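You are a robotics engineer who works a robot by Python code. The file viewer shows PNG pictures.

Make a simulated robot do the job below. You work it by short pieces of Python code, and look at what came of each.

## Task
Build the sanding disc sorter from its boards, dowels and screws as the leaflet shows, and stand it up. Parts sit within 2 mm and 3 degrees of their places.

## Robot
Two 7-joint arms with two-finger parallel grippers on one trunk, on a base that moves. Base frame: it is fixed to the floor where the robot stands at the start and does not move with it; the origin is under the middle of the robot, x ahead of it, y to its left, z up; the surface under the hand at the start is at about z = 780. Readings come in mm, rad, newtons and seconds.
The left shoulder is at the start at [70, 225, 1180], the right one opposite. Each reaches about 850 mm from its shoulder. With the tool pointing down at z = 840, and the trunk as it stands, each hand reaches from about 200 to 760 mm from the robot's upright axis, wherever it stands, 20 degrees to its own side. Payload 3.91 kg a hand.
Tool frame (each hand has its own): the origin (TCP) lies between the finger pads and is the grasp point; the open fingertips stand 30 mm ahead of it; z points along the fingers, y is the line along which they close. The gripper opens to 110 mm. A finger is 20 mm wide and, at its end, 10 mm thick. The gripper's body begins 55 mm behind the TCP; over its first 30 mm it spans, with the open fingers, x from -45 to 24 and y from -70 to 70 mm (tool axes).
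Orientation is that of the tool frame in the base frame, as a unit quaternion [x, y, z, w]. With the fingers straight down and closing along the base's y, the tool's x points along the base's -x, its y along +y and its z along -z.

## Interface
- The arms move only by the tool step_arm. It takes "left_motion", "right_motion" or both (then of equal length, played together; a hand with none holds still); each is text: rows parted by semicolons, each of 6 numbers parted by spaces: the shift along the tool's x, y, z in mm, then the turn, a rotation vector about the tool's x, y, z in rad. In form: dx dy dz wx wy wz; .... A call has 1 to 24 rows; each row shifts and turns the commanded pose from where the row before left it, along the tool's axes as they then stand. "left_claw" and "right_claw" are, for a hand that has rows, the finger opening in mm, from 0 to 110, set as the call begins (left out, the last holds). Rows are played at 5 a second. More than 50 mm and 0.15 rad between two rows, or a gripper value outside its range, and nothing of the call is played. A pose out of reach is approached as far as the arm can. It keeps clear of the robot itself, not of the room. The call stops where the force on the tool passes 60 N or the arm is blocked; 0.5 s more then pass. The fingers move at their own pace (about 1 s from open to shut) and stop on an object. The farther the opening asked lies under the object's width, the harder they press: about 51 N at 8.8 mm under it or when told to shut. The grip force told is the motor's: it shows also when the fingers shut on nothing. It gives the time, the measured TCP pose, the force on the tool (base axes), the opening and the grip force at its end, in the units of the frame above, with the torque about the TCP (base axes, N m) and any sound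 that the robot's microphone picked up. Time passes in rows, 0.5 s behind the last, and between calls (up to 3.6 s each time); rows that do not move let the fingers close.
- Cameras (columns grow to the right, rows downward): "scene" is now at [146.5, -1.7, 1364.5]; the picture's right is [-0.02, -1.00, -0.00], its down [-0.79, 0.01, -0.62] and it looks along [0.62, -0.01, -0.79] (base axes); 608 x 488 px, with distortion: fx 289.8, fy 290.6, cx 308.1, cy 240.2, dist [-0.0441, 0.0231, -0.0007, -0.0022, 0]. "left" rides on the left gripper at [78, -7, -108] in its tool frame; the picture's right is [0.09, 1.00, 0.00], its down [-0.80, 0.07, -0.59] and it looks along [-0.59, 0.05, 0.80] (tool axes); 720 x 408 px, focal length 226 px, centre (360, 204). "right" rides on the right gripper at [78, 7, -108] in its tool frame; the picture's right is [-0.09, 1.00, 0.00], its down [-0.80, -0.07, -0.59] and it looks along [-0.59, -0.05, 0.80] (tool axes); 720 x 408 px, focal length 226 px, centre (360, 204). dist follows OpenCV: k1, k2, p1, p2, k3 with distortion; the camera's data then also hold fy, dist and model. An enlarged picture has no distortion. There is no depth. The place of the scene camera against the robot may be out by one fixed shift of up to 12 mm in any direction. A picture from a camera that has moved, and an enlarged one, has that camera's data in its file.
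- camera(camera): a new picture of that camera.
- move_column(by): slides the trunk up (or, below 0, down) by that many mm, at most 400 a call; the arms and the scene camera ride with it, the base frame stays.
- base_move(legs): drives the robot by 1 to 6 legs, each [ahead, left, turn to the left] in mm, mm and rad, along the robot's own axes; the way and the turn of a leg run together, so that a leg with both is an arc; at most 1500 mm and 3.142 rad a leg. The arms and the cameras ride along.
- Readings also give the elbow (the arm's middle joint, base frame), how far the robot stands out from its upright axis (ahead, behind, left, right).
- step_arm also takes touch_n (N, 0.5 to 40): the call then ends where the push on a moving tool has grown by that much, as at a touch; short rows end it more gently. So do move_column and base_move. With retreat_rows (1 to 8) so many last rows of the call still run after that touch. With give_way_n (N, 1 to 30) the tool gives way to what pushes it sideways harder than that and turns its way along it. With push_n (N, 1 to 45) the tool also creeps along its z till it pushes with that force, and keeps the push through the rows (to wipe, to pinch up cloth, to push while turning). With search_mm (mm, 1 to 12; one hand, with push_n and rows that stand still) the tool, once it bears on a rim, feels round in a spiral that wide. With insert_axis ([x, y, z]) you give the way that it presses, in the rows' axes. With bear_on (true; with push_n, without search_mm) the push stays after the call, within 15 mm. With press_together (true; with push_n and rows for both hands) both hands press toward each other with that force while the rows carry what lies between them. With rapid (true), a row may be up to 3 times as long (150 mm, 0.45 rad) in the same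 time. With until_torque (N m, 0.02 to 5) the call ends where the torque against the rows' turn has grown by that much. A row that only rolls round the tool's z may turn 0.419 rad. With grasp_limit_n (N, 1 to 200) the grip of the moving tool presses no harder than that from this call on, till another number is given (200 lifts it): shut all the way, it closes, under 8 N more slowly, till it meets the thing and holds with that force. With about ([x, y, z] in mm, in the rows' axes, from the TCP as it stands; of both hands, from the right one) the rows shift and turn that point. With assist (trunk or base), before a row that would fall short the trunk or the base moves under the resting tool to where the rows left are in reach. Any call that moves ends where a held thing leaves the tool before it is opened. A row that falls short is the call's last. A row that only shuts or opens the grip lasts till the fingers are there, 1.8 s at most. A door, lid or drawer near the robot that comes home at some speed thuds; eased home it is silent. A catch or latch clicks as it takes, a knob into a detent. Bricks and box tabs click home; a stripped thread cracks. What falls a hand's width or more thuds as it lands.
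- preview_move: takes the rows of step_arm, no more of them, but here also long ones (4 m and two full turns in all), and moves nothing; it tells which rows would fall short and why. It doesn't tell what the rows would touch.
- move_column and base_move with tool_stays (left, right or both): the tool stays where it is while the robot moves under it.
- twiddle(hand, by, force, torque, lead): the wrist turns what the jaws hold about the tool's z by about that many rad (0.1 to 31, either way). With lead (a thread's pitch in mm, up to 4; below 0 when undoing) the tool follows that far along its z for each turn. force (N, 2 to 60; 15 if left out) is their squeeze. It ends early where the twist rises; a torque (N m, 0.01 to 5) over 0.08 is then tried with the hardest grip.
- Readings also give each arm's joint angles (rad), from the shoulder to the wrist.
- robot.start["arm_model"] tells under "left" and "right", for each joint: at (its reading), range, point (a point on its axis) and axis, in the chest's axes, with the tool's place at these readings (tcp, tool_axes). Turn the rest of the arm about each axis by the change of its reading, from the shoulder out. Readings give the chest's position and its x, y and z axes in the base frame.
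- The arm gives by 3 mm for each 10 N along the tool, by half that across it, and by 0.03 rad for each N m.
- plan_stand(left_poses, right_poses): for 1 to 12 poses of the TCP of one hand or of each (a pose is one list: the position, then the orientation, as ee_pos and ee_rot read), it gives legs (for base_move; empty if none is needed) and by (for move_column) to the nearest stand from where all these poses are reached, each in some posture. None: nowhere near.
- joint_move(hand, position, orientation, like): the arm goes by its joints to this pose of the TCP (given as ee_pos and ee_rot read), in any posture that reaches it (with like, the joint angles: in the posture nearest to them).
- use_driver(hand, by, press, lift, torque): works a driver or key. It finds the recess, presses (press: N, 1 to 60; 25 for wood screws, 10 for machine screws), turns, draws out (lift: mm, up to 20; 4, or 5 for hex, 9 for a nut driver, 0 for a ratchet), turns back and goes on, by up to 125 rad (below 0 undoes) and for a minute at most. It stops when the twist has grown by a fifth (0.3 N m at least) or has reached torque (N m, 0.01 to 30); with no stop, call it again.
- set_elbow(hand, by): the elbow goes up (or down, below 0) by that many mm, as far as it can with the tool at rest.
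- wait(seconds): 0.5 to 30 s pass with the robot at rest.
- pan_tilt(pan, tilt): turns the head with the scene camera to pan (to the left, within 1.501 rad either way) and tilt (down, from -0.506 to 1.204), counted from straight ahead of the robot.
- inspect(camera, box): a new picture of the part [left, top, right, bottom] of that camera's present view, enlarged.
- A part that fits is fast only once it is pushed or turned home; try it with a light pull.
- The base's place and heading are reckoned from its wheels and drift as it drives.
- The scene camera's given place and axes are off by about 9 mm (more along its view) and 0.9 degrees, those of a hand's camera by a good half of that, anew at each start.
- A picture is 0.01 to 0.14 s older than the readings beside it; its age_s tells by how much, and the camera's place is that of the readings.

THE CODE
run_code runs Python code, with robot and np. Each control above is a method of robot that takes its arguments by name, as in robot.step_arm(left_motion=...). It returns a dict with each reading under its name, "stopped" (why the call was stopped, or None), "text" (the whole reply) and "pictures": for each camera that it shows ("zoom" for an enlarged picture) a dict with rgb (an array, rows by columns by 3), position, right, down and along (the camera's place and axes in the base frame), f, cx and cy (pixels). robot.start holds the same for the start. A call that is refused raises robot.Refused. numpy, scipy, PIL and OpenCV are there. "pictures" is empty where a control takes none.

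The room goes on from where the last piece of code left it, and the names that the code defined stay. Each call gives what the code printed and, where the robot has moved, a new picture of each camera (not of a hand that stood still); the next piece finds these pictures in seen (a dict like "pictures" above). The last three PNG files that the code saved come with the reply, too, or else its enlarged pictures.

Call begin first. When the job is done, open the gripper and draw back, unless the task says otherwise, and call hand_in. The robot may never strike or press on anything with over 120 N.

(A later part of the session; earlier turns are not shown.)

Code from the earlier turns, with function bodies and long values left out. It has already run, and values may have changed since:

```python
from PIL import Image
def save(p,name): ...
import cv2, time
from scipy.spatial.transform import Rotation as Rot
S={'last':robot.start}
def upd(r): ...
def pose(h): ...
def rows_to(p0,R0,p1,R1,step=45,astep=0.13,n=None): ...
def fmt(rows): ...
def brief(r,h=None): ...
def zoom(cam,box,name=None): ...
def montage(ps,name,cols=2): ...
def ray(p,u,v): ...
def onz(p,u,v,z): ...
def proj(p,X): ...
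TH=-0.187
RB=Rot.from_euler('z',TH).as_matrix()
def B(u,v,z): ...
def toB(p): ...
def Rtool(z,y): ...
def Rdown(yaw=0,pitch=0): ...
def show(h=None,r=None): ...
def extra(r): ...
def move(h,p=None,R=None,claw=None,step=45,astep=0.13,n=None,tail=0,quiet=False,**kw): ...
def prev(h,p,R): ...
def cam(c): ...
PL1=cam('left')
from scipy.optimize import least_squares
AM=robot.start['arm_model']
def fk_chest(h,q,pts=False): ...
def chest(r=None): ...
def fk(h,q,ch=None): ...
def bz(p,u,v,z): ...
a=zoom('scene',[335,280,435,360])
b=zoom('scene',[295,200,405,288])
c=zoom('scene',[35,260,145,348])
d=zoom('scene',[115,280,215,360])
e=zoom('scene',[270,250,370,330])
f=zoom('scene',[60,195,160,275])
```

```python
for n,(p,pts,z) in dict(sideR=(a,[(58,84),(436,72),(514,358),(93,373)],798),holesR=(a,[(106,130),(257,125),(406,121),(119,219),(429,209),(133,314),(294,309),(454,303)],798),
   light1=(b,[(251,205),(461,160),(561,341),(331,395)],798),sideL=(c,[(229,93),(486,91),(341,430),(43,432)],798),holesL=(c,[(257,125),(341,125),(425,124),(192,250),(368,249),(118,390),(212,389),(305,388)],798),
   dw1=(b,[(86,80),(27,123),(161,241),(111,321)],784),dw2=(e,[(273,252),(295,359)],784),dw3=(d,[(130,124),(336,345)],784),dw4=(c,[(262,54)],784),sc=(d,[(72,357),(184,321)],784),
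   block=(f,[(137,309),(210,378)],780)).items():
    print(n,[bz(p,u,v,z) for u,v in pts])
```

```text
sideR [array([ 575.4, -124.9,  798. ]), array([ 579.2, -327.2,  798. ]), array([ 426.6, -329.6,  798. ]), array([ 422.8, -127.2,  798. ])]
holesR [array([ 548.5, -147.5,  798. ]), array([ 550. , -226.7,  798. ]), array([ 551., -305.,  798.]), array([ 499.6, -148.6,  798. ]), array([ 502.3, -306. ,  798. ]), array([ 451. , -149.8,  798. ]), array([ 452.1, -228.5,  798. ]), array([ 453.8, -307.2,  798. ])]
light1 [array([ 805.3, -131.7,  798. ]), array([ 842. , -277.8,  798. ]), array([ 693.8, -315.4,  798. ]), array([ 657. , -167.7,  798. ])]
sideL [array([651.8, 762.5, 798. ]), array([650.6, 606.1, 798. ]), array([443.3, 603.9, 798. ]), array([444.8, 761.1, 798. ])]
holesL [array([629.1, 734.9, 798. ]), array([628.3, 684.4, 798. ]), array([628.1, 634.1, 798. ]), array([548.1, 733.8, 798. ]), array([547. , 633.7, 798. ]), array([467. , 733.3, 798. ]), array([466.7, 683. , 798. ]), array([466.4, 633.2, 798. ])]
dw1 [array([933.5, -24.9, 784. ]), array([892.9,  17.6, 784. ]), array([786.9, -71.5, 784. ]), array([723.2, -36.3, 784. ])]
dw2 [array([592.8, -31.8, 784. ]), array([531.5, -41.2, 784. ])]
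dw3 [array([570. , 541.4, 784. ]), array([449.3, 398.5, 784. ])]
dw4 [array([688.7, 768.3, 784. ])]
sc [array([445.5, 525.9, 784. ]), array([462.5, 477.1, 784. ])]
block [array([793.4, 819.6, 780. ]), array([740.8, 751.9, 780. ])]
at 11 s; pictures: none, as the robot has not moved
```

```python
def tri(obs):
    A=np.zeros((3,3));b_=np.zeros(3)
    for p,u,v in obs:
        o,d=ray(p,u,v);M=np.eye(3)-np.outer(d,d);A+=M;b_+=M@o
    X=np.linalg.solve(A,b_)
    return X,[round(float(np.linalg.norm(np.cross(X-ray(p,u,v)[0],ray(p,u,v)[1]))),2) for p,u,v in obs]
p0=robot.start['pictures']['scene'];p1=seen['scene']
X,e=tri([(p0,347,126),(p1,289,215.5)]);print('leaflet top right',toB(X),e)
X,e=tri([(p0,331,265),(p1,293,311)]);print('leaflet bottom right',toB(X),e)
X,e=tri([(p0,158,244),(p1,151,316)]);print('leaflet bottom left',toB(X),e)
X,e=tri([(p0,141.5,110),(p1,125,219)]);print('leaflet top left',toB(X),e)
X,e=tri([(p0,531,130),(p1,422,183)]);print('leaflet2 top left',toB(X),e)
X,e=tri([(p0,492,240),(p1,410,263)]);print('leaflet2 bot left',toB(X),e)
pr=robot.start['pictures']['right']
print(bz(pr,431,160,780),bz(pr,409,238,780))
def fk_fast(h,q):
    m=AMC[h]; R=np.eye(3); t=np.zeros(3); P=np.zeros((7,3)); A=np.zeros((7,3))
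    for i in range(7):
        a=m['a'][i];pt=m['p'][i];K=m['K'][i];th=q[i]-m['at'][i]
        P[i]=R@pt+t;A[i]=R@a
        Ri=np.eye(3)+np.sin(th)*K+(1-np.cos(th))*m['K2'][i]
        t=t+R@(pt-Ri@pt); R=R@Ri
    return R@m['tcp']+t,R@m['T'],P,A
AMC={}
for h in AM:
    m=AM[h];a_=np.array(m['axis']);a_/=np.linalg.norm(a_,axis=1)[:,None]
    K=[np.array([[0,-v[2],v[1]],[v[2],0,-v[0]],[-v[1],v[0],0]]) for v in a_]
    AMC[h]=dict(a=a_,p=np.array(m['point']),K=K,K2=[k@k for k in K],at=np.array(m['at']),tcp=np.array(m['tcp']),T=Rot.from_matrix(np.array(m['tool_axes']).T).as_matrix(),lo=np.array(m['range'])[:,0],hi=np.array(m['range'])[:,1])
print(fk_fast('left',np.zeros(7))[3]);print(fk_fast('right',np.zeros(7))[3])
def ik(h,p,R,q0,ch=None,it=60,centre=0.0):
    c,Rc=ch or chest(); p=Rc.T@(p-c);R=Rc.T@R; m=AMC[h];q=np.array(q0,float);mid=(m['lo']+m['hi'])/2;hw=(m['hi']-m['lo'])/2
    for k in range(it):
        pt,Rt,P,A=fk_fast(h,q)
        e=np.r_[(p-pt)/300,Rot.from_matrix(R@Rt.T).as_rotvec()]
        if np.linalg.norm(e)<2e-4 and (centre==0 or k>it-12): break
        J=np.r_[np.cross(A,pt-P).T/300,A.T]
        w=np.ones(7)
        for _ in range(2):
            Jw=J*w; Ji=Jw.T@np.linalg.inv(Jw@Jw.T+1e-3*np.eye(6)); dq=w*(Ji@e)
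            bad=((q>=m['hi']-1e-6)&(dq>0))|((q<=m['lo']+1e-6)&(dq<0))
            if not bad.any(): break
            w[bad]=0
        if centre and k<it-12:
            g=-centre*((q-mid)/hw)**5
            dq+=w*((np.eye(7)-Ji@Jw)@(w*g))
        s=np.abs(dq).max()
        q=np.clip(q+dq*min(1,0.4/max(s,1e-9)),m['lo'],m['hi'])
    return q,np.linalg.norm(e)
def margin(h,q): m=AMC[h]; return float(np.min(np.minimum(q-m['lo'],m['hi']-q)))
rng=np.random.default_rng(0)
def iks(h,p,R,ch=None,n=12):
    m=AMC[h];out=[]
    for k in range(n):
        q,e=ik(h,p,R,rng.uniform(m['lo']*0.8+m['hi']*0.2,m['lo']*0.2+m['hi']*0.8),ch,centre=0.3)
        if e<3e-3 and not any(np.abs(q-o).max()<0.35 for o in out): out.append(q)
    return sorted(out,key=lambda q:-margin(h,q))
def chs(u,v,z,yaw=0): return (B(u+4,v,z),RB@Rot.from_euler('z',yaw).as_matrix())
def links(h,q,ch=None):
    c,Rc=ch or chest(); pt,Rt,P,A=fk_fast(h,q); return np.array([toB(c+Rc@x) for x in [P[1],P[3],P[4],P[5],pt]])
t0=time.time()
for pitch in [0,0.78,1.2,1.57,-0.4,-0.78]:
    for z in [1180,1050]:
        ch=chs(0,0,z)
        print('pitch',pitch,'z',z,[(q.round(2),round(margin('right',q),2),links('right',q,ch)[1].round()) for q in iks('right',B(500,-220,830),Rdown(0,pitch),ch)])
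print(time.time()-t0)
```

```text
leaflet top right [ 676.194   39.843 1055.495] [0.27, 0.27]
leaflet bottom right [527.437  37.445 783.319] [1.05, 1.05]
leaflet bottom left [518.214 479.627 778.269] [0.54, 0.54]
leaflet top left [ 676.913  483.198 1049.679] [0.24, 0.24]
leaflet2 top left [ 884.194 -405.37   978.141] [8.26, 8.26]
leaflet2 bot left [ 720.649 -391.817  738.714] [8.23, 8.23]
[514.6  29.3 780. ] [708.6  34.2 780. ]
[[ 0.    -1.     0.   ]
 [ 1.     0.     0.004]
 [-0.004  0.     1.   ]
 [-0.    -1.     0.   ]
 [ 1.     0.     0.004]
 [ 0.    -1.     0.   ]
 [-0.004 -0.     1.   ]]
[[ 0.    -1.     0.   ]
 [-1.     0.    -0.004]
 [ 0.004 -0.    -1.   ]
 [ 0.    -1.     0.   ]
 [-1.    -0.    -0.004]
 [ 0.    -1.     0.   ]
 [ 0.004 -0.    -1.   ]]
pitch 0 z 1180 [(array([ 1.56,  0.74, -1.85,  1.58, -1.29, -0.  ,  2.42]), 0.18, array([ 304., -412., 1174.])), (array([ 0.25,  0.06, -0.1 ,  1.73,  0.22, -1.99, -0.12]), 0.02, array([ 164., -242.,  896.]))]
pitch 0 z 1050 [(array([ 2.01,  0.72, -2.05,  1.7 , -1.35,  0.3 ,  2.51]), 0.11, array([ 287., -409., 1145.])), (array([-0.93,  2.53,  0.79,  1.75, -1.11,  0.44,  2.6 ]), 0.04, array([ 279., -386., 1192.]))]
pitch 0.78 z 1180 [(array([ 0.49,  1.11, -0.99,  2.09, -0.4 , -0.93,  1.65]), 0.42, array([ 149., -486., 1056.])), (array([ 0.07,  0.91, -0.51,  2.09, -0.38, -0.98,  1.31]), 0.42, array([ 100., -455.,  990.])), (array([-0.21,  0.39, -0.14,  2.1 , -0.19, -1.06,  0.57]), 0.42, array([  32., -338.,  904.]))]
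pitch 0.78 z 1050 [(array([ 1.2 ,  1.16, -1.24,  2.25, -1.17, -0.76,  2.42]), 0.27, array([ 200., -492., 1008.])), (array([ 0.04,  0.17, -0.25,  2.28,  0.78, -1.51, -0.48]), 0.23, array([ 100., -272.,  755.])), (array([-0.85,  2.2 ,  0.66,  2.28, -0.77, -0.59,  2.67]), 0.23, array([ 220., -460., 1162.])), (array([-0.02, -0.06,  0.1 ,  2.3 , -0.43, -1.49,  0.31]), 0.22, array([  84., -209.,  751.]))]
pitch 1.2 z 1180 [(array([ 0.22,  1.01, -1.14,  2.02,  0.78, -0.65,  0.77]), 0.5, array([ 116., -469., 1011.])), (array([-0.09,  0.86, -0.75,  2.03,  0.64, -0.57,  0.61]), 0.48, array([  66., -443.,  974.])), (array([-0.39,  0.37, -0.25,  2.05,  0.28, -0.45,  0.24]), 0.46, array([ -18., -328.,  912.]))]
pitch 1.2 z 1050 [(array([ 0.58,  1.29, -1.24,  2.34,  0.52, -0.95,  1.04]), 0.17, array([ 131., -507.,  969.])), (array([ 0.22,  1.2 , -0.85,  2.34,  0.49, -0.93,  0.92]), 0.17, array([ 109., -499.,  934.])), (array([-0.3 ,  0.42, -0.17,  2.35,  0.21, -0.84,  0.28]), 0.16, array([   7., -345.,  782.]))]
pitch 1.57 z 1180 [(array([-0.22,  0.63, -0.66,  1.83,  0.77, -0.01,  0.46]), 0.68, array([  31., -391.,  933.])), (array([-0.41,  0.3 , -0.27,  1.87,  0.37,  0.11,  0.21]), 0.65, array([ -26., -308.,  908.])), (array([-0.39, -0.4 ,  0.33,  1.86, -0.46,  0.09, -0.29]), 0.0, array([ -17., -114.,  915.]))]
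pitch 1.57 z 1050 [(array([-0.11,  0.89, -0.72,  2.21,  0.87, -0.37,  0.42]), 0.3, array([  62., -450.,  851.])), (array([-0.4 ,  0.44, -0.27,  2.24,  0.43, -0.25,  0.2 ]), 0.28, array([ -19., -348.,  791.]))]
pitch -0.4 z 1180 [(array([ 1.62,  0.39, -2.11,  1.08, -1.47,  0.53,  2.17]), 0.0, array([ 353., -322., 1185.]))]
pitch -0.4 z 1050 [(array([ 2.08, -0.32,  2.49,  1.31,  1.35,  0.95, -2.25]), 0.07, array([ 328., -142., 1179.])), (array([ 2.02,  0.34, -2.37,  1.27, -1.47,  0.87,  2.2 ]), 0.0, array([ 333., -313., 1163.]))]
pitch -0.78 z 1180 []
pitch -0.78 z 1050 []
9.329407453536987
at 11 s; pictures: none, as the robot has not moved
```

```python
def bestq(h,p,R,ch,seeds):
    best=None
    for s in seeds:
        q,e=ik(h,p,R,s,ch,it=40,centre=0.3)
        if e<3e-3 and (best is None or margin(h,q)>margin(h,best)): best=q
    return best
SEEDS=[np.array(s) for s in ([1.56,0.74,-1.85,1.58,-1.29,0,2.42],[0.9,0.9,-1.3,1.4,-1.0,-0.6,1.8],[0.2,0.4,-0.3,1.5,-0.3,-1.5,0.5],[0.2,0.4,-0.3,1.5,-0.3,-1.0,-2.5],[0.9,0.9,-1.3,1.4,-1.0,-0.6,-1.3])]
t0=time.time()
for dz in [-50,-150,-250,-350,-450,-550,-650]:
    line=''
    for v in [-225,0,150]:
        for u in [350,450,550,650,750]:
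            q=bestq('right',B(u,v,1200+dz),Rdown(0,0),chs(0,0,1200),SEEDS[:3])
            line+=' %5s'%('-' if q is None else '%.2f'%margin('right',q))
        line+=' |'
    print(dz,line)
print(time.time()-t0)
```

```text
-50   0.00  0.00  0.00     -     - |     -  0.09  0.00     -     - |     -     -     -     -     - |
-150   0.00  0.06  0.08  0.00     - |     -  0.00  0.00  0.01     - |     -  0.00     -     -     - |
-250   0.07  0.11  0.13  0.08     - |     -  0.00  0.11  0.08     - |     -  0.05     -     -     - |
-350   0.14  0.17  0.18  0.27     - |     -  0.11  0.15  0.14     - |  0.06  0.04     -     -     - |
-450   0.30  0.27  0.34  0.47     - |  0.27  0.29  0.20     -     - |  0.16  0.03     -     -     - |
-550   0.47  0.47  0.51     -     - |  0.45  0.32  0.22     -     - |  0.16     -     -     -     - |
-650   0.69  0.61     -     -     - |  0.53  0.29     -     -     - |     -     -     -     -     - |
11.74312162399292
at 11 s; pictures: none, as the robot has not moved
```

```python
def qn(h): return np.array(S['last'][h+'_joint angles'])
def jm(h,p,R,like=None,quiet=False):
    kw={} if like is None else dict(like=[float(x) for x in like])
    r=upd(robot.joint_move(hand=h,position=[float(x) for x in p],orientation=[float(x) for x in Rot.from_matrix(R).as_quat()],**kw)); extra(r)
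    if not quiet: show(h); print('   q',qn(h))
    return r
def col(z):
    by=z-S['last']['chest position'][2]
    r=upd(robot.move_column(by=float(by))); extra(r); return r
r=move('left',B(450,330,1290),Rdown(0,0.6)); print(qn('left'))
r=move('right',B(470,-230,1200),Rdown(0,0)); print(qn('right'))
col(1270); show()
r=move('right',B(440,-227,930),Rdown(0,0)); print(qn('right'))
```

```text
left p [ 444.6  333.6 1290. ] z [ 0.565 -0.005 -0.825] y [ 0.003  1.    -0.004] F [-0.3 -0.6 -0.3] M [0.01 0.   0.03] gap 110.2 0.1
[ 2.255  1.574 -1.943  2.327 -1.354 -0.195  2.3  ]
right p [ 473.5 -231.5 1197.6] z [-0.004 -0.002 -1.   ] y [ 0.001  1.    -0.002] F [ 0.1 -0.6 -0.3] M [0.01 0.03 0.  ] gap 109.9 0.0
[ 2.133  0.768 -2.239  1.866 -1.211  0.304  2.592]
left p [ 444.4  333.3 1120.7] z [ 0.565 -0.003 -0.825] y [ 0.002  1.    -0.002] F [-0.6  0.5  0.2] M [-0.02  0.01 -0.01] gap 110.2 0.0
right p [ 472.  -232.1 1029.3] z [-0.002 -0.002 -1.   ] y [ 0.001  1.    -0.002] F [0.1 0.3 0.1] M [-0.03 -0.01  0.01] gap 109.9 0.1
right p [ 441.3 -227.2  929.2] z [ 0.001  0.006 -1.   ] y [0.001 1.    0.006] F [-0.6 -0.6  0.4] M [0.02 0.   0.03] gap 109.9 0.1
[ 1.826  0.834 -2.162  1.906 -1.131  0.03   2.599]
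at 19 s; pictures: scene, right, left
```

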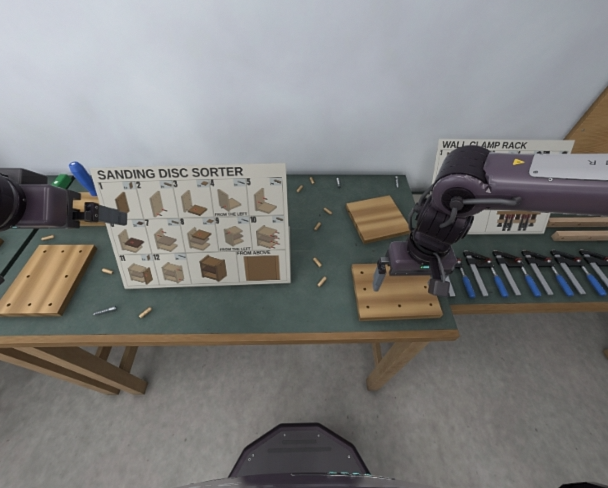

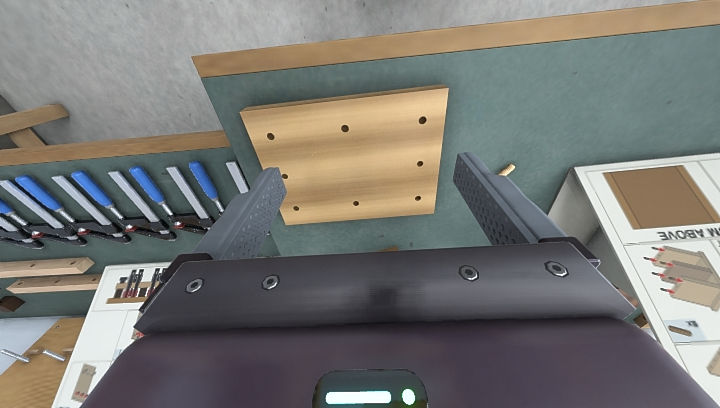

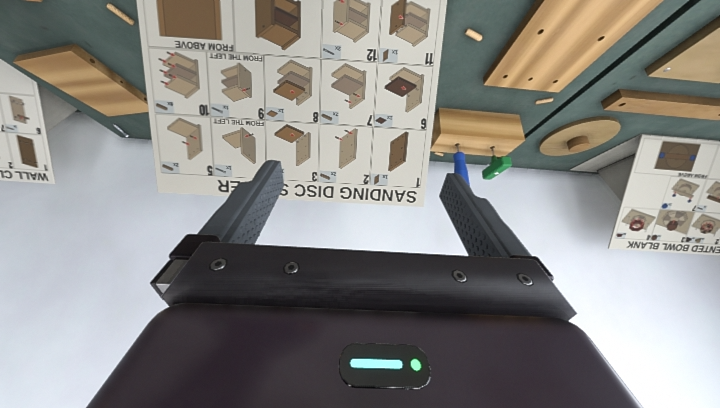

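```python
a=zoom('right',[225,75,465,211]);b=zoom('right',[330,95,450,163]);c=zoom('right',[230,150,350,218]);d=zoom('right',[430,140,550,208])
montage([a,b,c,d],'m1.png',2)
print({k:v for k,v in b.items() if k!='rgb'}); print({k:v for k,v in seen['right'].items() if k!='rgb'}); print(pose('right'))
```

```text
{'position': array([ 315.2, -283.3, 1037.6]), 'right': array([0.273, 0.962, 0.006]), 'down': array([ 0.77 , -0.222,  0.598]), 'along': array([ 0.577, -0.159, -0.801]), 'f': 1356.9, 'cx': 180.0, 'cy': 654.0, 'age_s': 0.037}
{'position': array([ 315.2, -283.3, 1037.6]), 'right': array([0.273, 0.962, 0.006]), 'down': array([ 0.77 , -0.222,  0.598]), 'along': array([ 0.577, -0.159, -0.801]), 'f': 226.1, 'cx': 360.0, 'cy': 204.0, 'age_s': 0.037}
(array([ 391.4, -305.3,  929.2]), array([[-0.982,  0.187,  0.003],
       [ 0.187,  0.982,  0.006],
       [-0.001,  0.006, -1.   ]]))
at 19 s; pictures: m1.png
```

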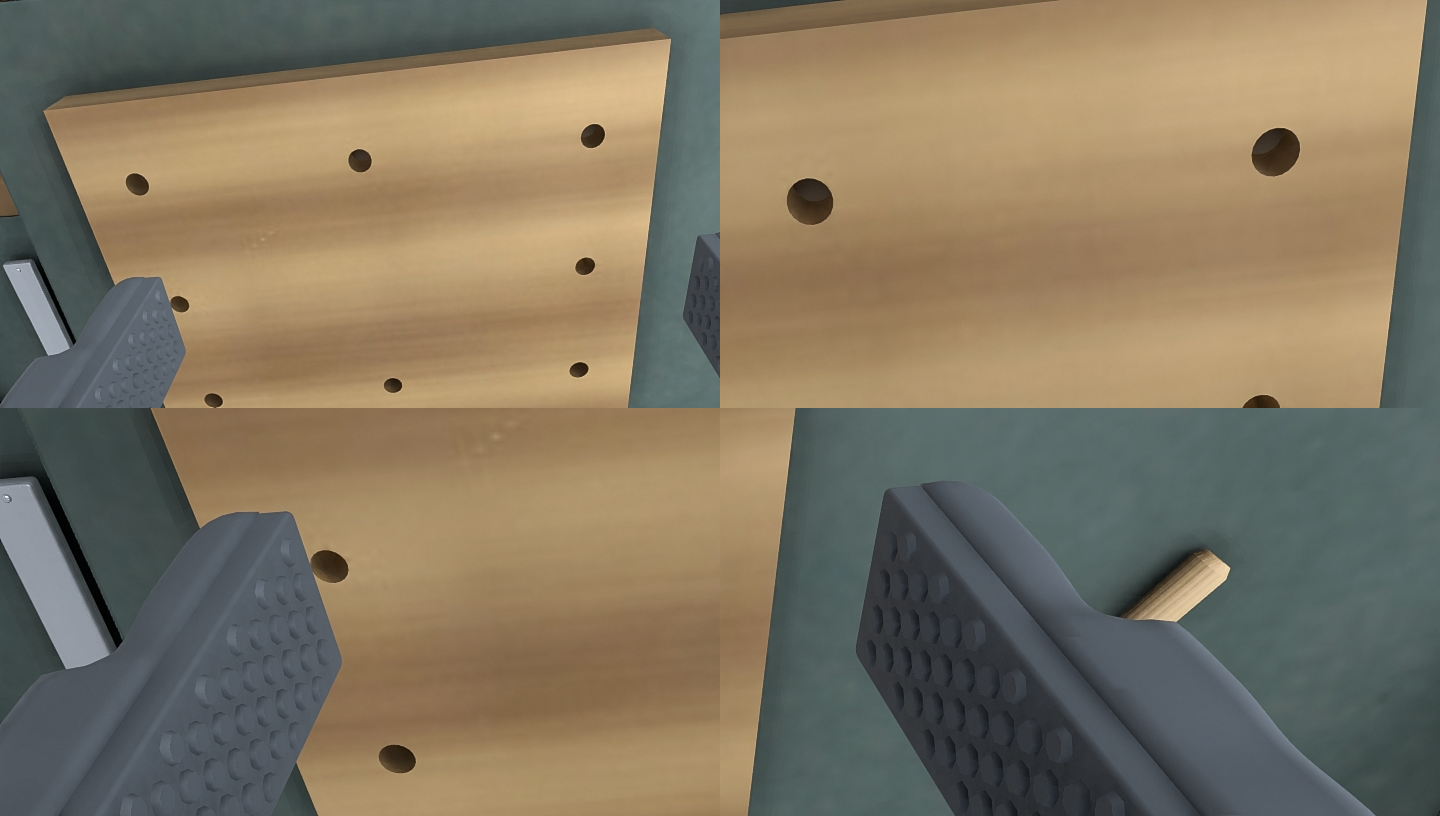

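```python
from scipy import ndimage as ndi
# nominal hand-eye from the reported camera pose
def he_from(p,h):
    t,R=pose(h); Rc=np.c_[p['right'],p['down'],p['along']]
    return R.T@(np.array(p['position'])-t), Rot.from_matrix(R.T@Rc).as_matrix()
HE0={h:he_from(seen[h],h) for h in ['left','right']}
HE={h:HE0[h] for h in HE0}
print(HE0)
def fix(p,h):
    "picture with my own camera pose; keeps the tool pose"
    p=dict(p); t,R=pose(h); p['tool']=(t,R); p['hand']=h
    return refit(p)
def refit(p):
    t,R=p['tool'];c,Rc=HE[p['hand']]; W=R@Rc
    p['position']=t+R@c;p['right'],p['down'],p['along']=W[:,0],W[:,1],W[:,2]; return p
def hcam(h): return fix(cam(h),h)
def hzoom(h,box): return fix(zoom(h,box),h)
def hnom(h): return fix(dict(f=226.15,cx=360.,cy=204.),h)
def zoomat(h,X,k=6):
    u,v=proj(hnom(h),X)[0]; w=720/k;hh=408/k
    l=int(np.clip(round(u-w/2),0,720-w));t=int(np.clip(round(v-hh/2),0,408-hh))
    return hzoom(h,[l,t,l+w,t+hh])
def findhole(p,X,rad=4,search=9,nrm=(0,0,1),thr=0.68):
    "dark round hole near X -> pixel centre (continuous), size, or None"
    uv=proj(p,X)[0]; dist=(X-p['position'])@p['along']
    if dist<20: return None
    s=p['f']/dist; W=int((search+rad*1.6)*s*1.2)+3
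    H_,W_=p['rgb'].shape[:2]; u0,v0=int(uv[0]),int(uv[1])
    l,t,r_,b_=max(0,u0-W),max(0,v0-W),min(W_,u0+W),min(H_,v0+W)
    if r_-l<10 or b_-t<10: return None
    g=cv2.GaussianBlur(p['rgb'][t:b_,l:r_,0].astype('float32'),(0,0),0.7)
    bg=np.percentile(g,60); lab,n=ndi.label(g<bg*thr); best=None
    for i in range(1,n+1):
        m=ndi.binary_fill_holes(lab==i); A=m.sum()
        if A<0.2*np.pi*(rad*s)**2 or A>2.6*np.pi*(rad*s)**2: continue
        if m[0].any() or m[-1].any() or m[:,0].any() or m[:,-1].any(): continue
        cs,_=cv2.findContours(m.astype('uint8'),cv2.RETR_EXTERNAL,cv2.CHAIN_APPROX_NONE); c=cs[0][:,0].astype('float32')
        if len(c)<12: continue
        (cx,cy),(d1,d2),an=cv2.fitEllipse(c)
        if abs(np.pi*(d1+1)*(d2+1)/4/A-1)>0.12: continue
        # subpixel edge along rays
        pts=[];th=np.deg2rad(an)
        for ph in np.linspace(0,2*np.pi,48,endpoint=False):
            e=np.array([d1/2*np.cos(ph),d2/2*np.sin(ph)]);nn=np.array([np.cos(ph)/d1,np.sin(ph)/d2]);nn/=np.linalg.norm(nn)
            M=np.array([[np.cos(th),-np.sin(th)],[np.sin(th),np.cos(th)]]);e=M@e+[cx,cy];nn=M@nn
            ts=np.linspace(-2.5,3.5,25);pr=ndi.map_coordinates(g,[e[1]+ts*nn[1],e[0]+ts*nn[0]],order=1,mode='nearest')
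            gr=np.clip(np.diff(pr),0,None)**2
            if gr.sum()>0: pts.append(e+nn*((ts[1:]+ts[:-1])/2*gr).sum()/gr.sum())
        pts=np.array(pts)+[l+0.5,t+0.5]
        # fit a circle on the plane through X
        nv=np.array(nrm,float);P3=[]
        for q_ in pts:
            o,d=ray(p,*q_);P3.append(o+d*((X-o)@nv)/(d@nv))
        P3=np.array(P3);e1=np.cross(nv,[0.3,0.8,0.52]);e1/=np.linalg.norm(e1);e2=np.cross(nv,e1)
        xy=np.c_[(P3-X)@e1,(P3-X)@e2];sol=np.linalg.lstsq(np.c_[2*xy,np.ones(len(xy))],(xy**2).sum(1),rcond=None)[0]
        rr=np.sqrt(sol[2]+sol[0]**2+sol[1]**2);res=np.std(np.linalg.norm(xy-sol[:2],axis=1)-rr)
        C=X+sol[0]*e1+sol[1]*e2;dd=np.linalg.norm(C-X)
        if res<0.25 and dd<search and (best is None or dd<best['dd']): best=dict(X=C,uv=proj(p,C)[0],r=rr,res=res,dd=dd)
    return best
def go(h,p,R=None,tol=0.6,**kw):
    "move, then trim what is left"
    q=kw.pop('quiet',False); R=pose(h)[1] if R is None else R
    r=move(h,p,R,quiet=True,**kw)
    for k in range(2):
        p1,R1=pose(h); e=np.linalg.norm(p1-p); ea=np.linalg.norm(Rot.from_matrix(R1.T@R).as_rotvec())
        if r['stopped'] or 'out of reach' in r['text'] or (e<tol and ea<0.005): break
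        r=move(h,p,R,quiet=True,tail=1)
    if not q: show(h)
    return r
HA=np.array([B(*x) for x in [(548.5,-147.5,796),(550,-226.7,796),(551,-305,796),(499.6,-148.6,796),(502.3,-306,796),(451,-149.8,796),(452.1,-228.5,796),(453.8,-307.2,796)]])
t0=time.time();p=hzoom('right',[225,75,465,211]);print(time.time()-t0)
for X in HA:
    d=findhole(p,X,search=16); print(None if d is None else (toB(d['X']),d['r'],d['res']))
```

```text
{'left': (array([  78.671,   -6.129, -110.005]), array([[ 0.088, -0.801, -0.593],
       [ 0.996,  0.07 ,  0.053],
       [-0.   , -0.595,  0.804]])), 'right': (array([  78.816,    8.023, -108.465]), array([[-0.088, -0.799, -0.595],
       [ 0.996, -0.07 , -0.053],
       [ 0.   , -0.597,  0.802]]))}
0.8902606964111328
(array([ 539.948, -157.965,  796.   ]), np.float64(4.009379976114391), np.float64(0.02697004367804061))
(array([ 540.795, -239.714,  796.   ]), np.float64(4.0099994536579855), np.float64(0.026112171539621493))
None
(array([ 489.803, -158.709,  796.   ]), np.float64(3.7448685923593223), np.float64(0.02425691128171158))
None
(array([ 439.496, -159.481,  796.   ]), np.float64(4.092905486945036), np.float64(0.01785161566194511))
None
None
at 19 s; pictures: 043_zoom.png
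```

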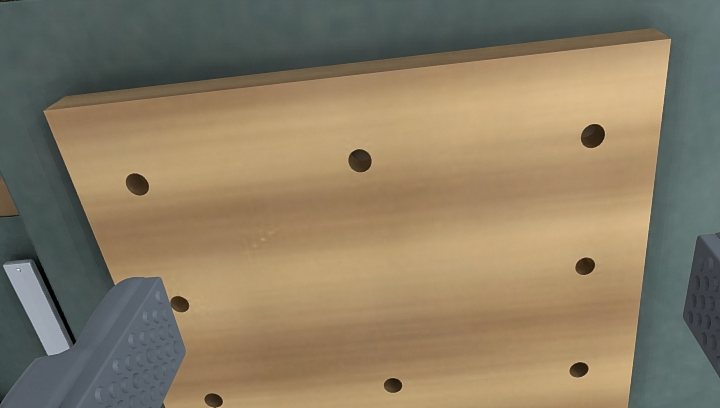

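```python
HA=np.array([B(*x) for x in [(540,-158,796),(541,-239.7,796),(541.6,-321,796),(489.8,-158.7,796),(491.3,-322,796),(439.5,-159.5,796),(440.3,-241,796),(441,-322.6,796)]])
CAL={'left':[],'right':[]}
def snapcal(h,pts,tag=0):
    pn=hnom(h);uv=proj(pn,pts)
    ok=(uv[:,0]>15)&(uv[:,0]<705)&(uv[:,1]>10)&(uv[:,1]<240)
    if ok.sum()<2: return 0
    lo=uv[ok].min(0)-22;hi=uv[ok].max(0)+22;w=max(hi[0]-lo[0],(hi[1]-lo[1])*720/408,120);w=min(w,700);hh=w*408/720;c=(lo+hi)/2
    l=int(np.clip(c[0]-w/2,0,720-w));t=int(np.clip(c[1]-hh/2,0,408-hh))
    p=hzoom(h,[l,t,l+int(w),t+int(hh)]);obs={}
    for i,X in enumerate(pts):
        d=findhole(p,X,search=16)
        if d: obs[i]=((d['uv'][0]-p['cx'])/p['f'],(d['uv'][1]-p['cy'])/p['f'])
    CAL[h].append(dict(tool=p['tool'],obs=obs,tag=tag,q=qn(h),raw=S['last'])); return len(obs)
def Rz(a): return Rot.from_euler('z',a).as_matrix()
def Rx(a): return Rot.from_euler('x',a).as_matrix()
def Ry(a): return Rot.from_euler('y',a).as_matrix()
C0=HA.mean(0)
plan=[(0,0,0,0,(45,0,130)),(0,0,0,0,(35,0,190)),(0.5,0,0,0,(35,0,140)),(1.0,0,0,0,(35,0,140)),(1.57,0,0,0,(35,0,140)),(2.3,0,0,0,(35,0,140)),(3.14,0,0,0,(35,0,140)),
 (0,0.4,3.14,0,(35,0,150)),(0,0.78,3.14,0,(25,0,150)),(0.5,0.78,3.14,0,(25,0,150)),(0.5,0.6,2.0,0,(25,0,170)),(0.5,0.5,1.0,0,(25,0,170)),(0.6,0.4,0,0,(35,0,170)),(-0.3,0.4,0,0,(35,0,170))]
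q=qn('right')
for yaw,pit,roll,_,off in plan:
    R=Rdown(yaw,pit)@Rz(-roll);p=C0-R@np.array(off,float)
    q,e=ik('right',p,R,q,centre=0.2); print(toB(p).round(),round(e,4),q.round(2))
```

```text
[ 536. -240.  926.] 0.0 [ 1.59  0.69 -1.87  1.41 -1.29  0.06  2.3 ]
[ 526. -240.  986.] 0.0 [ 1.79  0.72 -1.97  1.54 -1.32  0.17  2.38]
[ 521. -224.  936.] 0.0 [ 1.66  0.69 -1.94  1.51 -1.26  0.08  1.9 ]
[ 509. -211.  936.] 0.0 [ 1.68  0.68 -1.96  1.57 -1.25  0.08  1.46]
[ 491. -205.  936.] 0.0 [ 1.69  0.71 -1.97  1.66 -1.25  0.06  0.94]
[ 467. -214.  936.] 0.0 [ 1.69  0.78 -1.96  1.76 -1.25  0.02  0.24]
[ 456. -240.  936.] 0.0 [ 1.68  0.88 -1.95  1.81 -1.27 -0.   -0.65]
[ 400. -240.  921.] 0.0 [ 1.16  1.24 -1.54  2.25 -1.09 -0.64 -0.72]
[ 367. -240.  885.] 0.0 [ 0.37  1.37 -1.48  2.33  0.52 -0.88 -2.01]
[ 382. -299.  885.] 0.0 [ 0.28  1.66 -1.22  2.17  0.09 -0.18 -1.96]
[ 388. -270.  930.] 0.0 [ 0.42  1.65 -1.01  2.31 -0.43 -0.32 -0.54]
[ 419. -255.  952.] 0.0 [ 0.58  1.44 -0.88  2.24 -0.89 -0.35  0.64]
[ 463. -259.  966.] 0.0 [ 1.03  1.28 -1.17  2.04 -1.12 -0.22  1.61]
[ 458. -230.  966.] 0.0 [ 1.53  0.98 -1.72  2.09 -1.35 -0.51  2.95]
at 19 s; pictures: none, as the robot has not moved
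```

```python
def movevia(h,p,R,sgn=None,**kw):
    return move(h,p,R,**kw)
for yaw,pit,roll,_,off in plan:
    R=Rdown(yaw,pit)@Rz(-roll);p=C0-R@np.array(off,float)
    r=move('right',p,R,quiet=True,tail=1)
    p1,R1=pose('right')
    print(snapcal('right',HA),(p1-p).round(1),Rot.from_matrix(R1.T@R).as_rotvec().round(3),qn('right'),r['stopped'])
    if r['stopped']: break
```

```text
6 [-0.5  1.7  0. ] [-0.004  0.     0.001] [ 1.758  0.649 -2.133  1.487 -1.136  0.18   2.407] None
8 [ 0.6 -0.4 -0.9] [ 0.002 -0.    -0.001] [ 1.881  0.71  -2.101  1.585 -1.239  0.23   2.421] None
7 [0.1 0.2 0.9] [ 0.001 -0.004  0.   ] [ 1.829  0.635 -2.194  1.573 -1.103  0.204  1.991] None
6 [-0.5  0.3  2.4] [-0.004  0.     0.008] [ 1.82   0.641 -2.173  1.63  -1.108  0.166  1.532] None
5 [ 1.  -2.2 -2.3] [ 0.003 -0.    -0.005] [ 1.845  0.654 -2.199  1.705 -1.087  0.155  1.023] None
5 [-0.4  2.7 -0.2] [-0.001  0.003 -0.003] [ 1.859  0.73  -2.189  1.815 -1.108  0.106  0.318] None
7 [-2.3 -0.5  0.3] [0.    0.002 0.006] [ 1.852  0.834 -2.185  1.852 -1.131  0.07  -0.6  ] None
8 [ 1.2 -0.2 -1.5] [ 0.003 -0.009 -0.001] [ 1.677  1.175 -2.142  2.265 -0.918 -0.607 -0.651] None
7 [1.5 1.2 0.2] [-0.001  0.007  0.002] [ 1.225  1.309 -2.389  2.325  0.586 -0.916 -1.857] None
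5 [-2.1 -1.4  1.7] [ 0.005 -0.007 -0.005] [ 1.36   1.67  -2.278  2.166  0.044 -0.173 -2.026] None
4 [ 0.4  0.3 -1.8] [ 0.005 -0.001  0.   ] [ 1.494  1.649 -2.044  2.316 -0.506 -0.344 -0.571] None
4 [ 1.7 -0.4  1.3] [0.    0.006 0.003] [ 1.543  1.475 -1.888  2.257 -0.784 -0.307  0.681] None
7 [-0.9  0.8 -0.5] [-0.001 -0.003 -0.   ] [ 1.595  1.297 -1.815  2.072 -0.976 -0.157  1.684] None
7 [0.8 0.8 0.1] [ 0.003  0.002 -0.007] [ 1.58   0.986 -1.778  2.117 -1.325 -0.499  2.976] None
at 42 s; pictures: scene, right, 067_zoom.png, 069_zoom.png, 071_zoom.png
```

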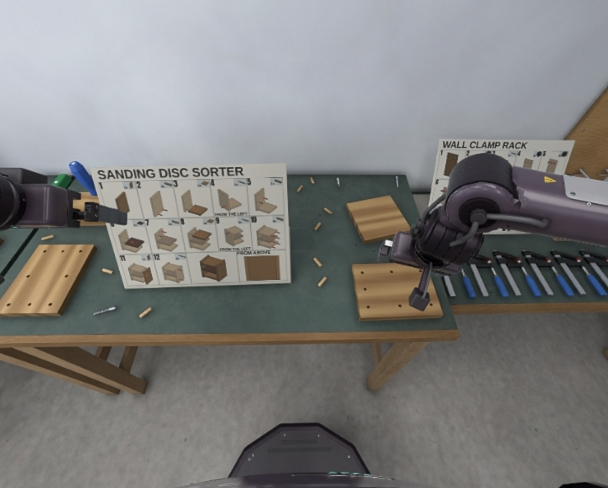

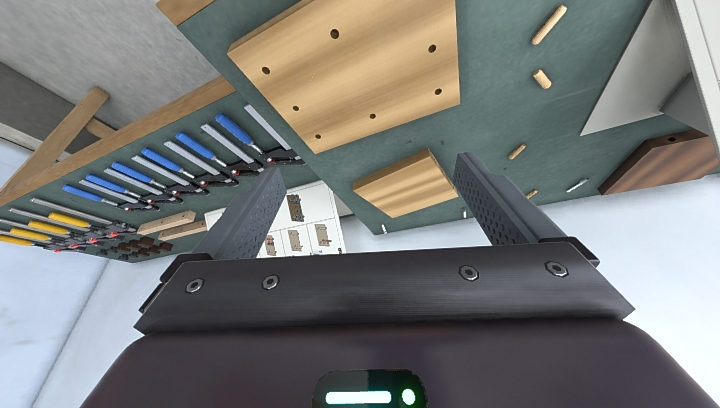

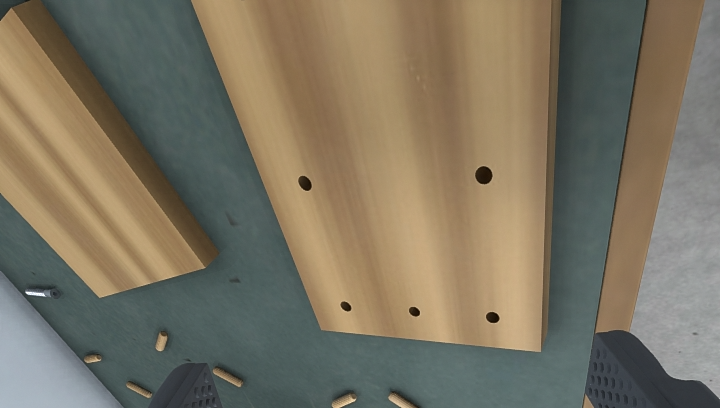

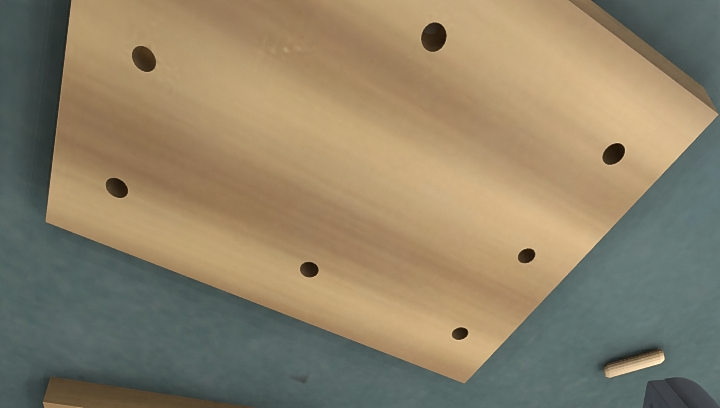

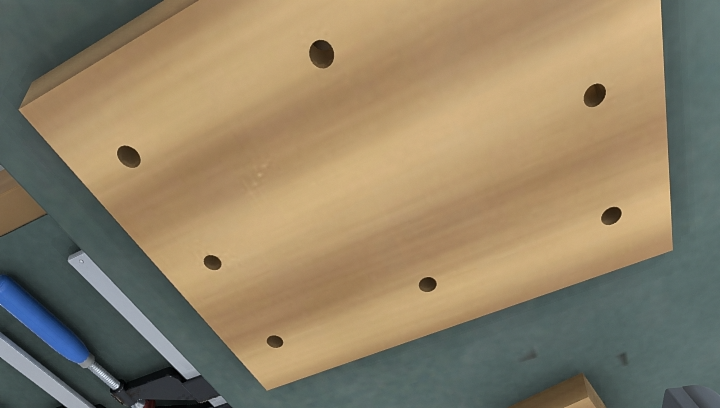

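```python
def bundle(h,data,pts0,sp=0.8,sa=0.0025,spx=0.0003,fixpts=False):
    n=len(data);c0,R0=HE0[h];npt=len(pts0)
    def unpack(x):
        return c0+x[:3],R0@Rot.from_rotvec(x[3:6]).as_matrix(),x[6],pts0+x[7:7+3*npt].reshape(npt,3),x[7+3*npt:].reshape(n,6)
    def res(x):
        c,Rc,fs,P,D=unpack(x);out=[x[:3]/10,x[3:6]/0.03,[fs/0.0005],x[7:7+3*npt]/(0.02 if fixpts else 30)]
        for d,dd in zip(data,D):
            t,R=d['tool'];t=t+dd[:3];R=Rot.from_rotvec(dd[3:]).as_matrix()@R
            idx=list(d['obs']);Q=(P[idx]-(t+R@c))@(R@Rc)
            out+=[((Q[:,:2]/Q[:,2:]*(1+fs)-np.array([d['obs'][i] for i in idx]))/spx).ravel(),dd[:3]/sp,dd[3:]/sa]
        return np.concatenate(out)
    s=least_squares(res,np.zeros(7+3*npt+6*n),x_scale='jac')
    cov=np.linalg.inv(s.jac.T@s.jac)
    return unpack(s.x),s,np.sqrt(np.diag(cov))
(c,Rc,fs,P,D),s,sd=bundle('right',CAL['right'],HA)
print('c',c,'rot',s.x[3:6],'fs',fs,'cost',2*s.cost,len(s.fun),'sd',sd[:7])
print(np.array([toB(x) for x in P]));print(np.c_[D[:,:3],D[:,3:]*1000].round(2))
print([round(np.linalg.norm(P[i]-P[j]),2) for i,j in [(0,2),(3,4),(5,7),(0,5),(1,6),(2,7),(0,1),(0,3)]])
```

```text
c [ 72.541   2.781 -97.419] rot [-0.005 -0.005 -0.005] fs 7.470539686649382e-05 cost 34.99932347102078 287 sd [0.544 0.283 3.019 0.001 0.002 0.003 0.   ]
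[[ 537.862 -167.646  797.861]
 [ 539.223 -245.064  797.885]
 [ 540.595 -322.484  797.882]
 [ 490.214 -168.484  797.856]
 [ 492.945 -323.317  797.874]
 [ 442.571 -169.346  797.882]
 [ 443.953 -246.746  797.826]
 [ 445.33  -324.181  797.841]]
[[ 0.02  0.24  0.73  0.68  0.13 -0.94]
 [-0.54 -0.09  0.6   1.24  1.34  0.85]
 [ 0.39 -0.46  0.1  -1.01 -0.78  0.6 ]
 [ 0.18 -0.31 -1.99 -0.21  0.5  -0.27]
 [-0.24  1.18  0.22  1.75  0.38 -0.04]
 [-0.16 -0.39  0.23 -0.27 -0.15 -1.07]
 [ 1.07 -0.22 -0.56  0.56 -1.69 -1.86]
 [ 0.4  -0.01  0.75 -0.41 -0.32 -0.44]
 [-0.55 -1.01  0.6  -0.09 -0.47 -0.26]
 [ 0.07  0.7  -1.14 -1.15  0.59  1.99]
 [ 0.07  0.36  0.61  0.34  0.14  1.19]
 [-0.83  0.65 -0.22  0.16  0.74  1.12]
 [ 0.4  -0.01 -0.12 -0.49  0.66 -0.77]
 [-0.26 -0.6   0.18 -1.32 -1.14 -0.04]]
[np.float64(154.86), np.float64(154.86), np.float64(154.86), np.float64(95.31), np.float64(95.28), np.float64(95.28), np.float64(77.43), np.float64(47.65)]
at 42 s; pictures: none, as the robot has not moved
```

```python
CMD={h:pose(h) for h in ['left','right']}
def apply_rows(p,R,rows):
    for r_ in rows:
        p=p+R@np.array(r_[:3]);R=R@Rot.from_rotvec(r_[3:]).as_matrix()
    return p,R
def cmove(h,p=None,R=None,claw=None,step=45,astep=0.13,n=None,tail=0,quiet=False,**kw):
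    "move from the tracked commanded pose"
    p0,R0=CMD[h]
    p=p0 if p is None else np.array(p,float); R=R0 if R is None else R
    rows=rows_to(p0,R0,p,R,step,astep,n)+[[0]*6]*tail
    for i in range(0,len(rows),24):
        a={h+'_motion':fmt(rows[i:i+24])}
        if claw is not None: a[h+'_claw']=claw
        r=upd(robot.step_arm(**a,**kw)); extra(r)
        if r['stopped'] or 'out of reach' in r['text']: break
    CMD[h]=pose(h) if (r['stopped'] or 'out of reach' in r['text']) else (p,R)
    if not quiet: show(h)
    return r
LOG=[]
R=Rdown(0,0)
for x in [(470,-245,900),(470,-245,1080),(420,-340,960),(420,-110,960),(380,-245,920),(560,-245,1000),(560,-120,1000),(500,-245,890),(500,-245,892),(502,-245,892),(502,-243,892),(500,-245,890)]:
    r=cmove('right',B(*x),R,quiet=True,tail=1); p1,R1=pose('right')
    n_=snapcal('right',HA,tag=1)
    if n_: CAL['right'][-1]['cmd']=CMD['right']
    print(n_,toB(p1-B(*x)).round(1),Rot.from_matrix(R1@R.T).as_rotvec().round(3))
CAL['right']=[d for d in CAL['right'] if len(d['obs'])>=2]
(c,Rc,fs,P,D),s,sd=bundle('right',CAL['right'],HA)
print('c',c,'rot',s.x[3:6],'fs',fs,'cost',2*s.cost,len(s.fun),'sd',sd[:7])
print([round(np.linalg.norm(P[i]-P[j]),2) for i,j in [(0,2),(3,4),(5,7),(0,5),(1,6),(2,7),(0,1),(0,3)]],P[:,2])
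for d,dd in zip(CAL['right'],D):
    if 'cmd' in d: print(len(d['obs']),'vis-read',toB(dd[:3]).round(2),(dd[3:]*1000).round(1),'vis-cmd',toB(d['tool'][0]+dd[:3]-d['cmd'][0]).round(2),(Rot.from_matrix(Rot.from_rotvec(dd[3:]).as_matrix()@d['tool'][1]@d['cmd'][1].T).as_rotvec()*1000).round(1))
Image.fromarray(np.zeros((8,8,3),'uint8')).save('n.png')
```

```text
8 [-2.  -1.8  0.3] [0.    0.    0.007]
8 [-0.1 -1.1 -0.7] [0.    0.    0.007]
7 [-1.3 -3.4 -0.1] [-0.    -0.002  0.007]
6 [-2.8 -1.9 -0.2] [-0.    -0.002  0.005]
8 [-1.3 -1.5  0.6] [-0.    -0.002  0.007]
5 [-1.4 -1.1  1. ] [-0.    -0.002  0.007]
5 [-1.1  0.2  1.1] [0.    0.    0.005]
7 [-1.5 -0.3  0.6] [-0.    -0.002  0.007]
7 [-2.2 -2.3 -0.1] [-0.    -0.002  0.007]
7 [-0.5 -0.4  0.6] [0.    0.    0.005]
8 [-2.  -0.5  0.8] [0.    0.    0.007]
7 [ 0.3 -2.3  1.8] [-0.    -0.002  0.007]
c [ 72.815   2.944 -98.933] rot [-0.005 -0.006 -0.005] fs 4.5939589167857346e-05 cost 66.73840208549801 525 sd [0.276 0.226 0.895 0.001 0.001 0.002 0.   ]
[np.float64(155.86), np.float64(155.85), np.float64(155.87), np.float64(95.93), np.float64(95.89), np.float64(95.9), np.float64(77.93), np.float64(47.97)] [797.936 797.956 797.933 797.937 797.932 797.927 797.88  797.895]
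8 vis-read [-0.08  0.81 -0.11] [ 0.2 -0.3 -1. ] vis-cmd [-2.04 -0.97  0.19] [ 0.2 -0.3  5.8]
8 vis-read [ 0.02 -0.45  0.47] [-0.7 -0.2 -1.6] vis-cmd [-0.13 -1.59 -0.23] [-0.7 -0.2  5.1]
7 vis-read [0.35 1.18 0.21] [ 0.6  0.1 -0.7] vis-cmd [-0.9  -2.26  0.11] [ 0.5 -1.9  6.1]
6 vis-read [0.72 0.25 0.31] [-0.9  0.2  0.1] vis-cmd [-2.1  -1.65  0.11] [-1.1 -1.8  4.8]
8 vis-read [ 0.19 -0.32 -0.99] [ 1.   0.5 -0.9] vis-cmd [-1.09 -1.81 -0.39] [ 0.8 -1.5  5.9]
5 vis-read [ 0.13  0.69 -0.41] [ 1.1 -0.6 -1.5] vis-cmd [-1.28 -0.45  0.59] [ 0.9 -2.6  5.3]
5 vis-read [-0.62 -0.07  0.32] [-0.9  0.7 -0.2] vis-cmd [-1.71  0.15  1.42] [-0.9  0.7  4.6]
7 vis-read [-0.26 -1.32  0.06] [-0.1  0.6 -0.7] vis-cmd [-1.76 -1.62  0.66] [-0.2 -1.4  6.1]
7 vis-read [0.46 0.54 0.31] [ 0.1  0.4 -1.1] vis-cmd [-1.69 -1.72  0.21] [-0.1 -1.6  5.6]
7 vis-read [-0.69 -0.71  0.05] [-0.5 -0.5 -0.1] vis-cmd [-1.22 -1.16  0.65] [-0.5 -0.5  4.6]
8 vis-read [ 0.79 -0.77 -0.72] [-0.6 -0.6 -1.6] vis-cmd [-1.22 -1.26  0.08] [-0.6 -0.6  5.1]
7 vis-read [-1.12  0.92 -1.39] [ 0.1  0.8 -1.2] vis-cmd [-0.83 -1.38  0.41] [-0.  -1.2  5.6]
at 56 s; pictures: scene, right, n.png
```

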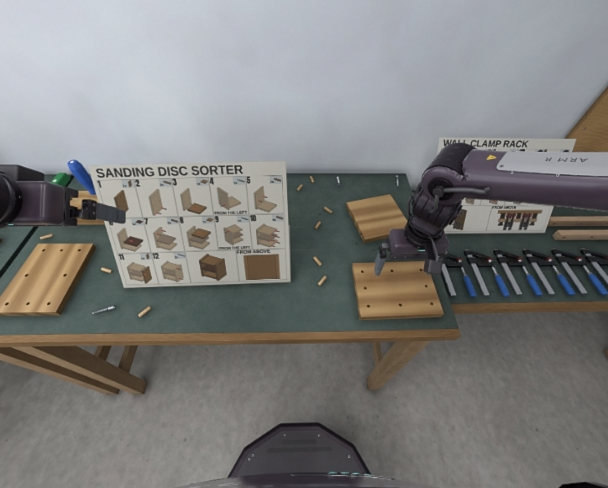

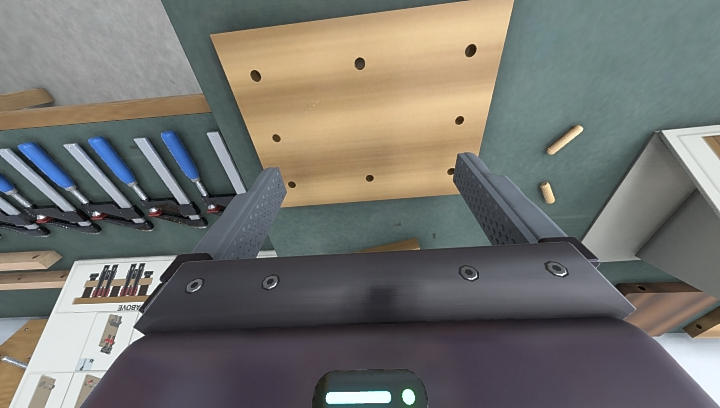

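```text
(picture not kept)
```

```python
HE['right']=(c,Rc); HA=P.copy()
def toolray(h,u,v):
    c,Rc=HE[h];d=Rc@np.array([(u-360)/226.15,(v-204)/226.15,1]);return c,d
def tool_on(h,u,v,ax,val):
    c,d=toolray(h,u,v);return c+d*(val-c[ax])/d[ax]
for (l,t,u,v,y) in [(230,150,290,104,-55),(230,150,342,253,-55),(430,140,166,81,55),(430,140,135,244,55)]:
    print(tool_on('right',l+u/6,t+v/6,1,y),tool_on('right',l+u/6,t+v/6,2,30))
# pose filter
VAR={'left':0.6,'right':0.1}
CMD['right']=(CMD['right'][0]+B(-1.3,-1.3,0.4),Rot.from_rotvec([0,-0.001,0.0055]).as_matrix()@CMD['right'][1])
def rawpose(h):
    r=S['last']; return np.array(r[h+'_ee_pos'],float), Rot.from_quat(r[h+'_ee_rot']).as_matrix()
def pose(h): return CMD[h]
def reset(h): CMD[h]=rawpose(h);VAR[h]=0.5
def fuse(h,dist):
    p,R=CMD[h];pm,Rm=rawpose(h)
    if np.linalg.norm(pm-p)>5 or np.linalg.norm(Rot.from_matrix(Rm@R.T).as_rotvec())>0.03:
        print('  (pose off by',toB(pm-p).round(1),'; reset)');reset(h);return
    VAR[h]+=min(0.15,0.01+dist*0.001);k=VAR[h]/(VAR[h]+0.5);VAR[h]*=1-k
    CMD[h]=(p+k*(pm-p),Rot.from_rotvec(0.6*Rot.from_matrix(Rm@R.T).as_rotvec()).as_matrix()@R)
def force(h): return toB(S['last'][h+'_contact_force'])
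def move(h,p=None,R=None,claw=None,step=45,astep=0.13,n=None,tail=0,quiet=False,contact=False,**kw):
    p0,R0=CMD[h]
    p=p0 if p is None else np.array(p,float); R=R0 if R is None else R
    rows=rows_to(p0,R0,p,R,step,astep,n)+[[0]*6]*tail
    for i in range(0,len(rows),24):
        a={h+'_motion':fmt(rows[i:i+24])}
        if claw is not None: a[h+'_claw']=claw
        r=upd(robot.step_arm(**a,**kw)); extra(r)
        if r['stopped'] or 'out of reach' in r['text']: break
    if r['stopped'] or 'out of reach' in r['text'] or 'push_n' in kw or 'give_way_n' in kw: reset(h)
    else:
        CMD[h]=(p,R)
        if not contact: fuse(h,np.linalg.norm(p-p0)+300*np.linalg.norm(Rot.from_matrix(R@R0.T).as_rotvec()))
    if r['stopped'] and r['stopped'] not in r['text']: print('  STOP',r['stopped'])
    if not quiet: show(h)
    return r
def go(h,p,R=None,**kw):
    q=kw.pop('quiet',False); R=pose(h)[1] if R is None else R
    r=move(h,p,R,quiet=True,**kw)
    if not(r['stopped'] or 'out of reach' in r['text']): r=move(h,p,R,quiet=True)
    if not q: show(h)
    return r
def jm(h,p,R,like=None,quiet=False):
    kw={} if like is None else dict(like=[float(x) for x in like])
    r=upd(robot.joint_move(hand=h,position=[float(x) for x in p],orientation=[float(x) for x in Rot.from_matrix(R).as_quat()],**kw)); extra(r); reset(h)
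    if not quiet: show(h); print('   q',qn(h))
    return r
def col(z):
    by=z-S['last']['chest position'][2]
    r=upd(robot.move_column(by=float(by))); extra(r); reset('left');reset('right'); return r
def basexy():
    x,y,th=S['last']['robot x, y, heading'];b_=toB([x,y,0]);return np.array([b_[0],b_[1],th-TH])
def base_to(u,v,yaw=0):
    u0,v0,a=basexy();d=Rz(-a)@np.array([u-u0,v-v0,0]);legs=[]
    if np.linalg.norm(d)>1: legs.append([float(d[0]),float(d[1]),0])
    if abs(yaw-a)>0.01: legs.append([0,0,float(yaw-a)])
    r=upd(robot.base_move(legs=legs));extra(r);reset('left');reset('right');print('base',basexy());return r
def blank(): Image.fromarray(np.zeros((8,8,3),'uint8')).save('n.png')
# closed fingertips, and a touch of the bench beside the panel
r=go('right',B(470,-90,840),Rdown(0,0),claw=0,tail=3)
a=hzoom('right',[300,130,420,198]);save(a,'z1.png')
r=move('right',B(470,-90,818),quiet=True)
r=move('right',B(470,-90,804),step=1.0,touch_n=3);print(r['text'][:0],r['stopped'])
r=move('right',B(470,-90,850))
```

```text
[ 10.616 -55.     27.911] [  9.591 -55.955  30.   ]
[ -8.446 -55.     28.235] [ -9.573 -55.804  30.   ]
[10.894 55.    27.433] [ 9.636 56.057 30.   ]
[-8.163 55.    27.7  ] [-9.634 55.945 30.   ]
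right p [471.6 -90.  839.9] z [-0.003  0.006 -1.   ] y [0.001 1.    0.006] F [-1.4 -0.4  0.5] M [ 0.02  0.01 -0.03] gap 0.0 39.0
  !! stopped in row 11 (right hand): the force on the tool changed by as much as was asked; the commanded pose now lies on the row's line, as far along as the tool got
right p [470.7 -90.1 810.8] z [ 0.002  0.    -1.   ] y [0.001 1.    0.   ] F [-0.4  0.2 -0.4] M [ 0.01  0.03 -0.03] gap 0.0 39.1
 stopped in row 11 (right hand): the force on the tool changed by as much as was asked; the commanded pose now lies on the row's line, as far along as the tool got
right p [469.5 -91.5 849.2] z [ 0.006  0.005 -1.   ] y [0.001 1.    0.005] F [-0.1  0.1  0.1] M [-0.04  0.03  0.  ] gap 0.0 39.4
at 62 s; pictures: scene, right, z1.png
```

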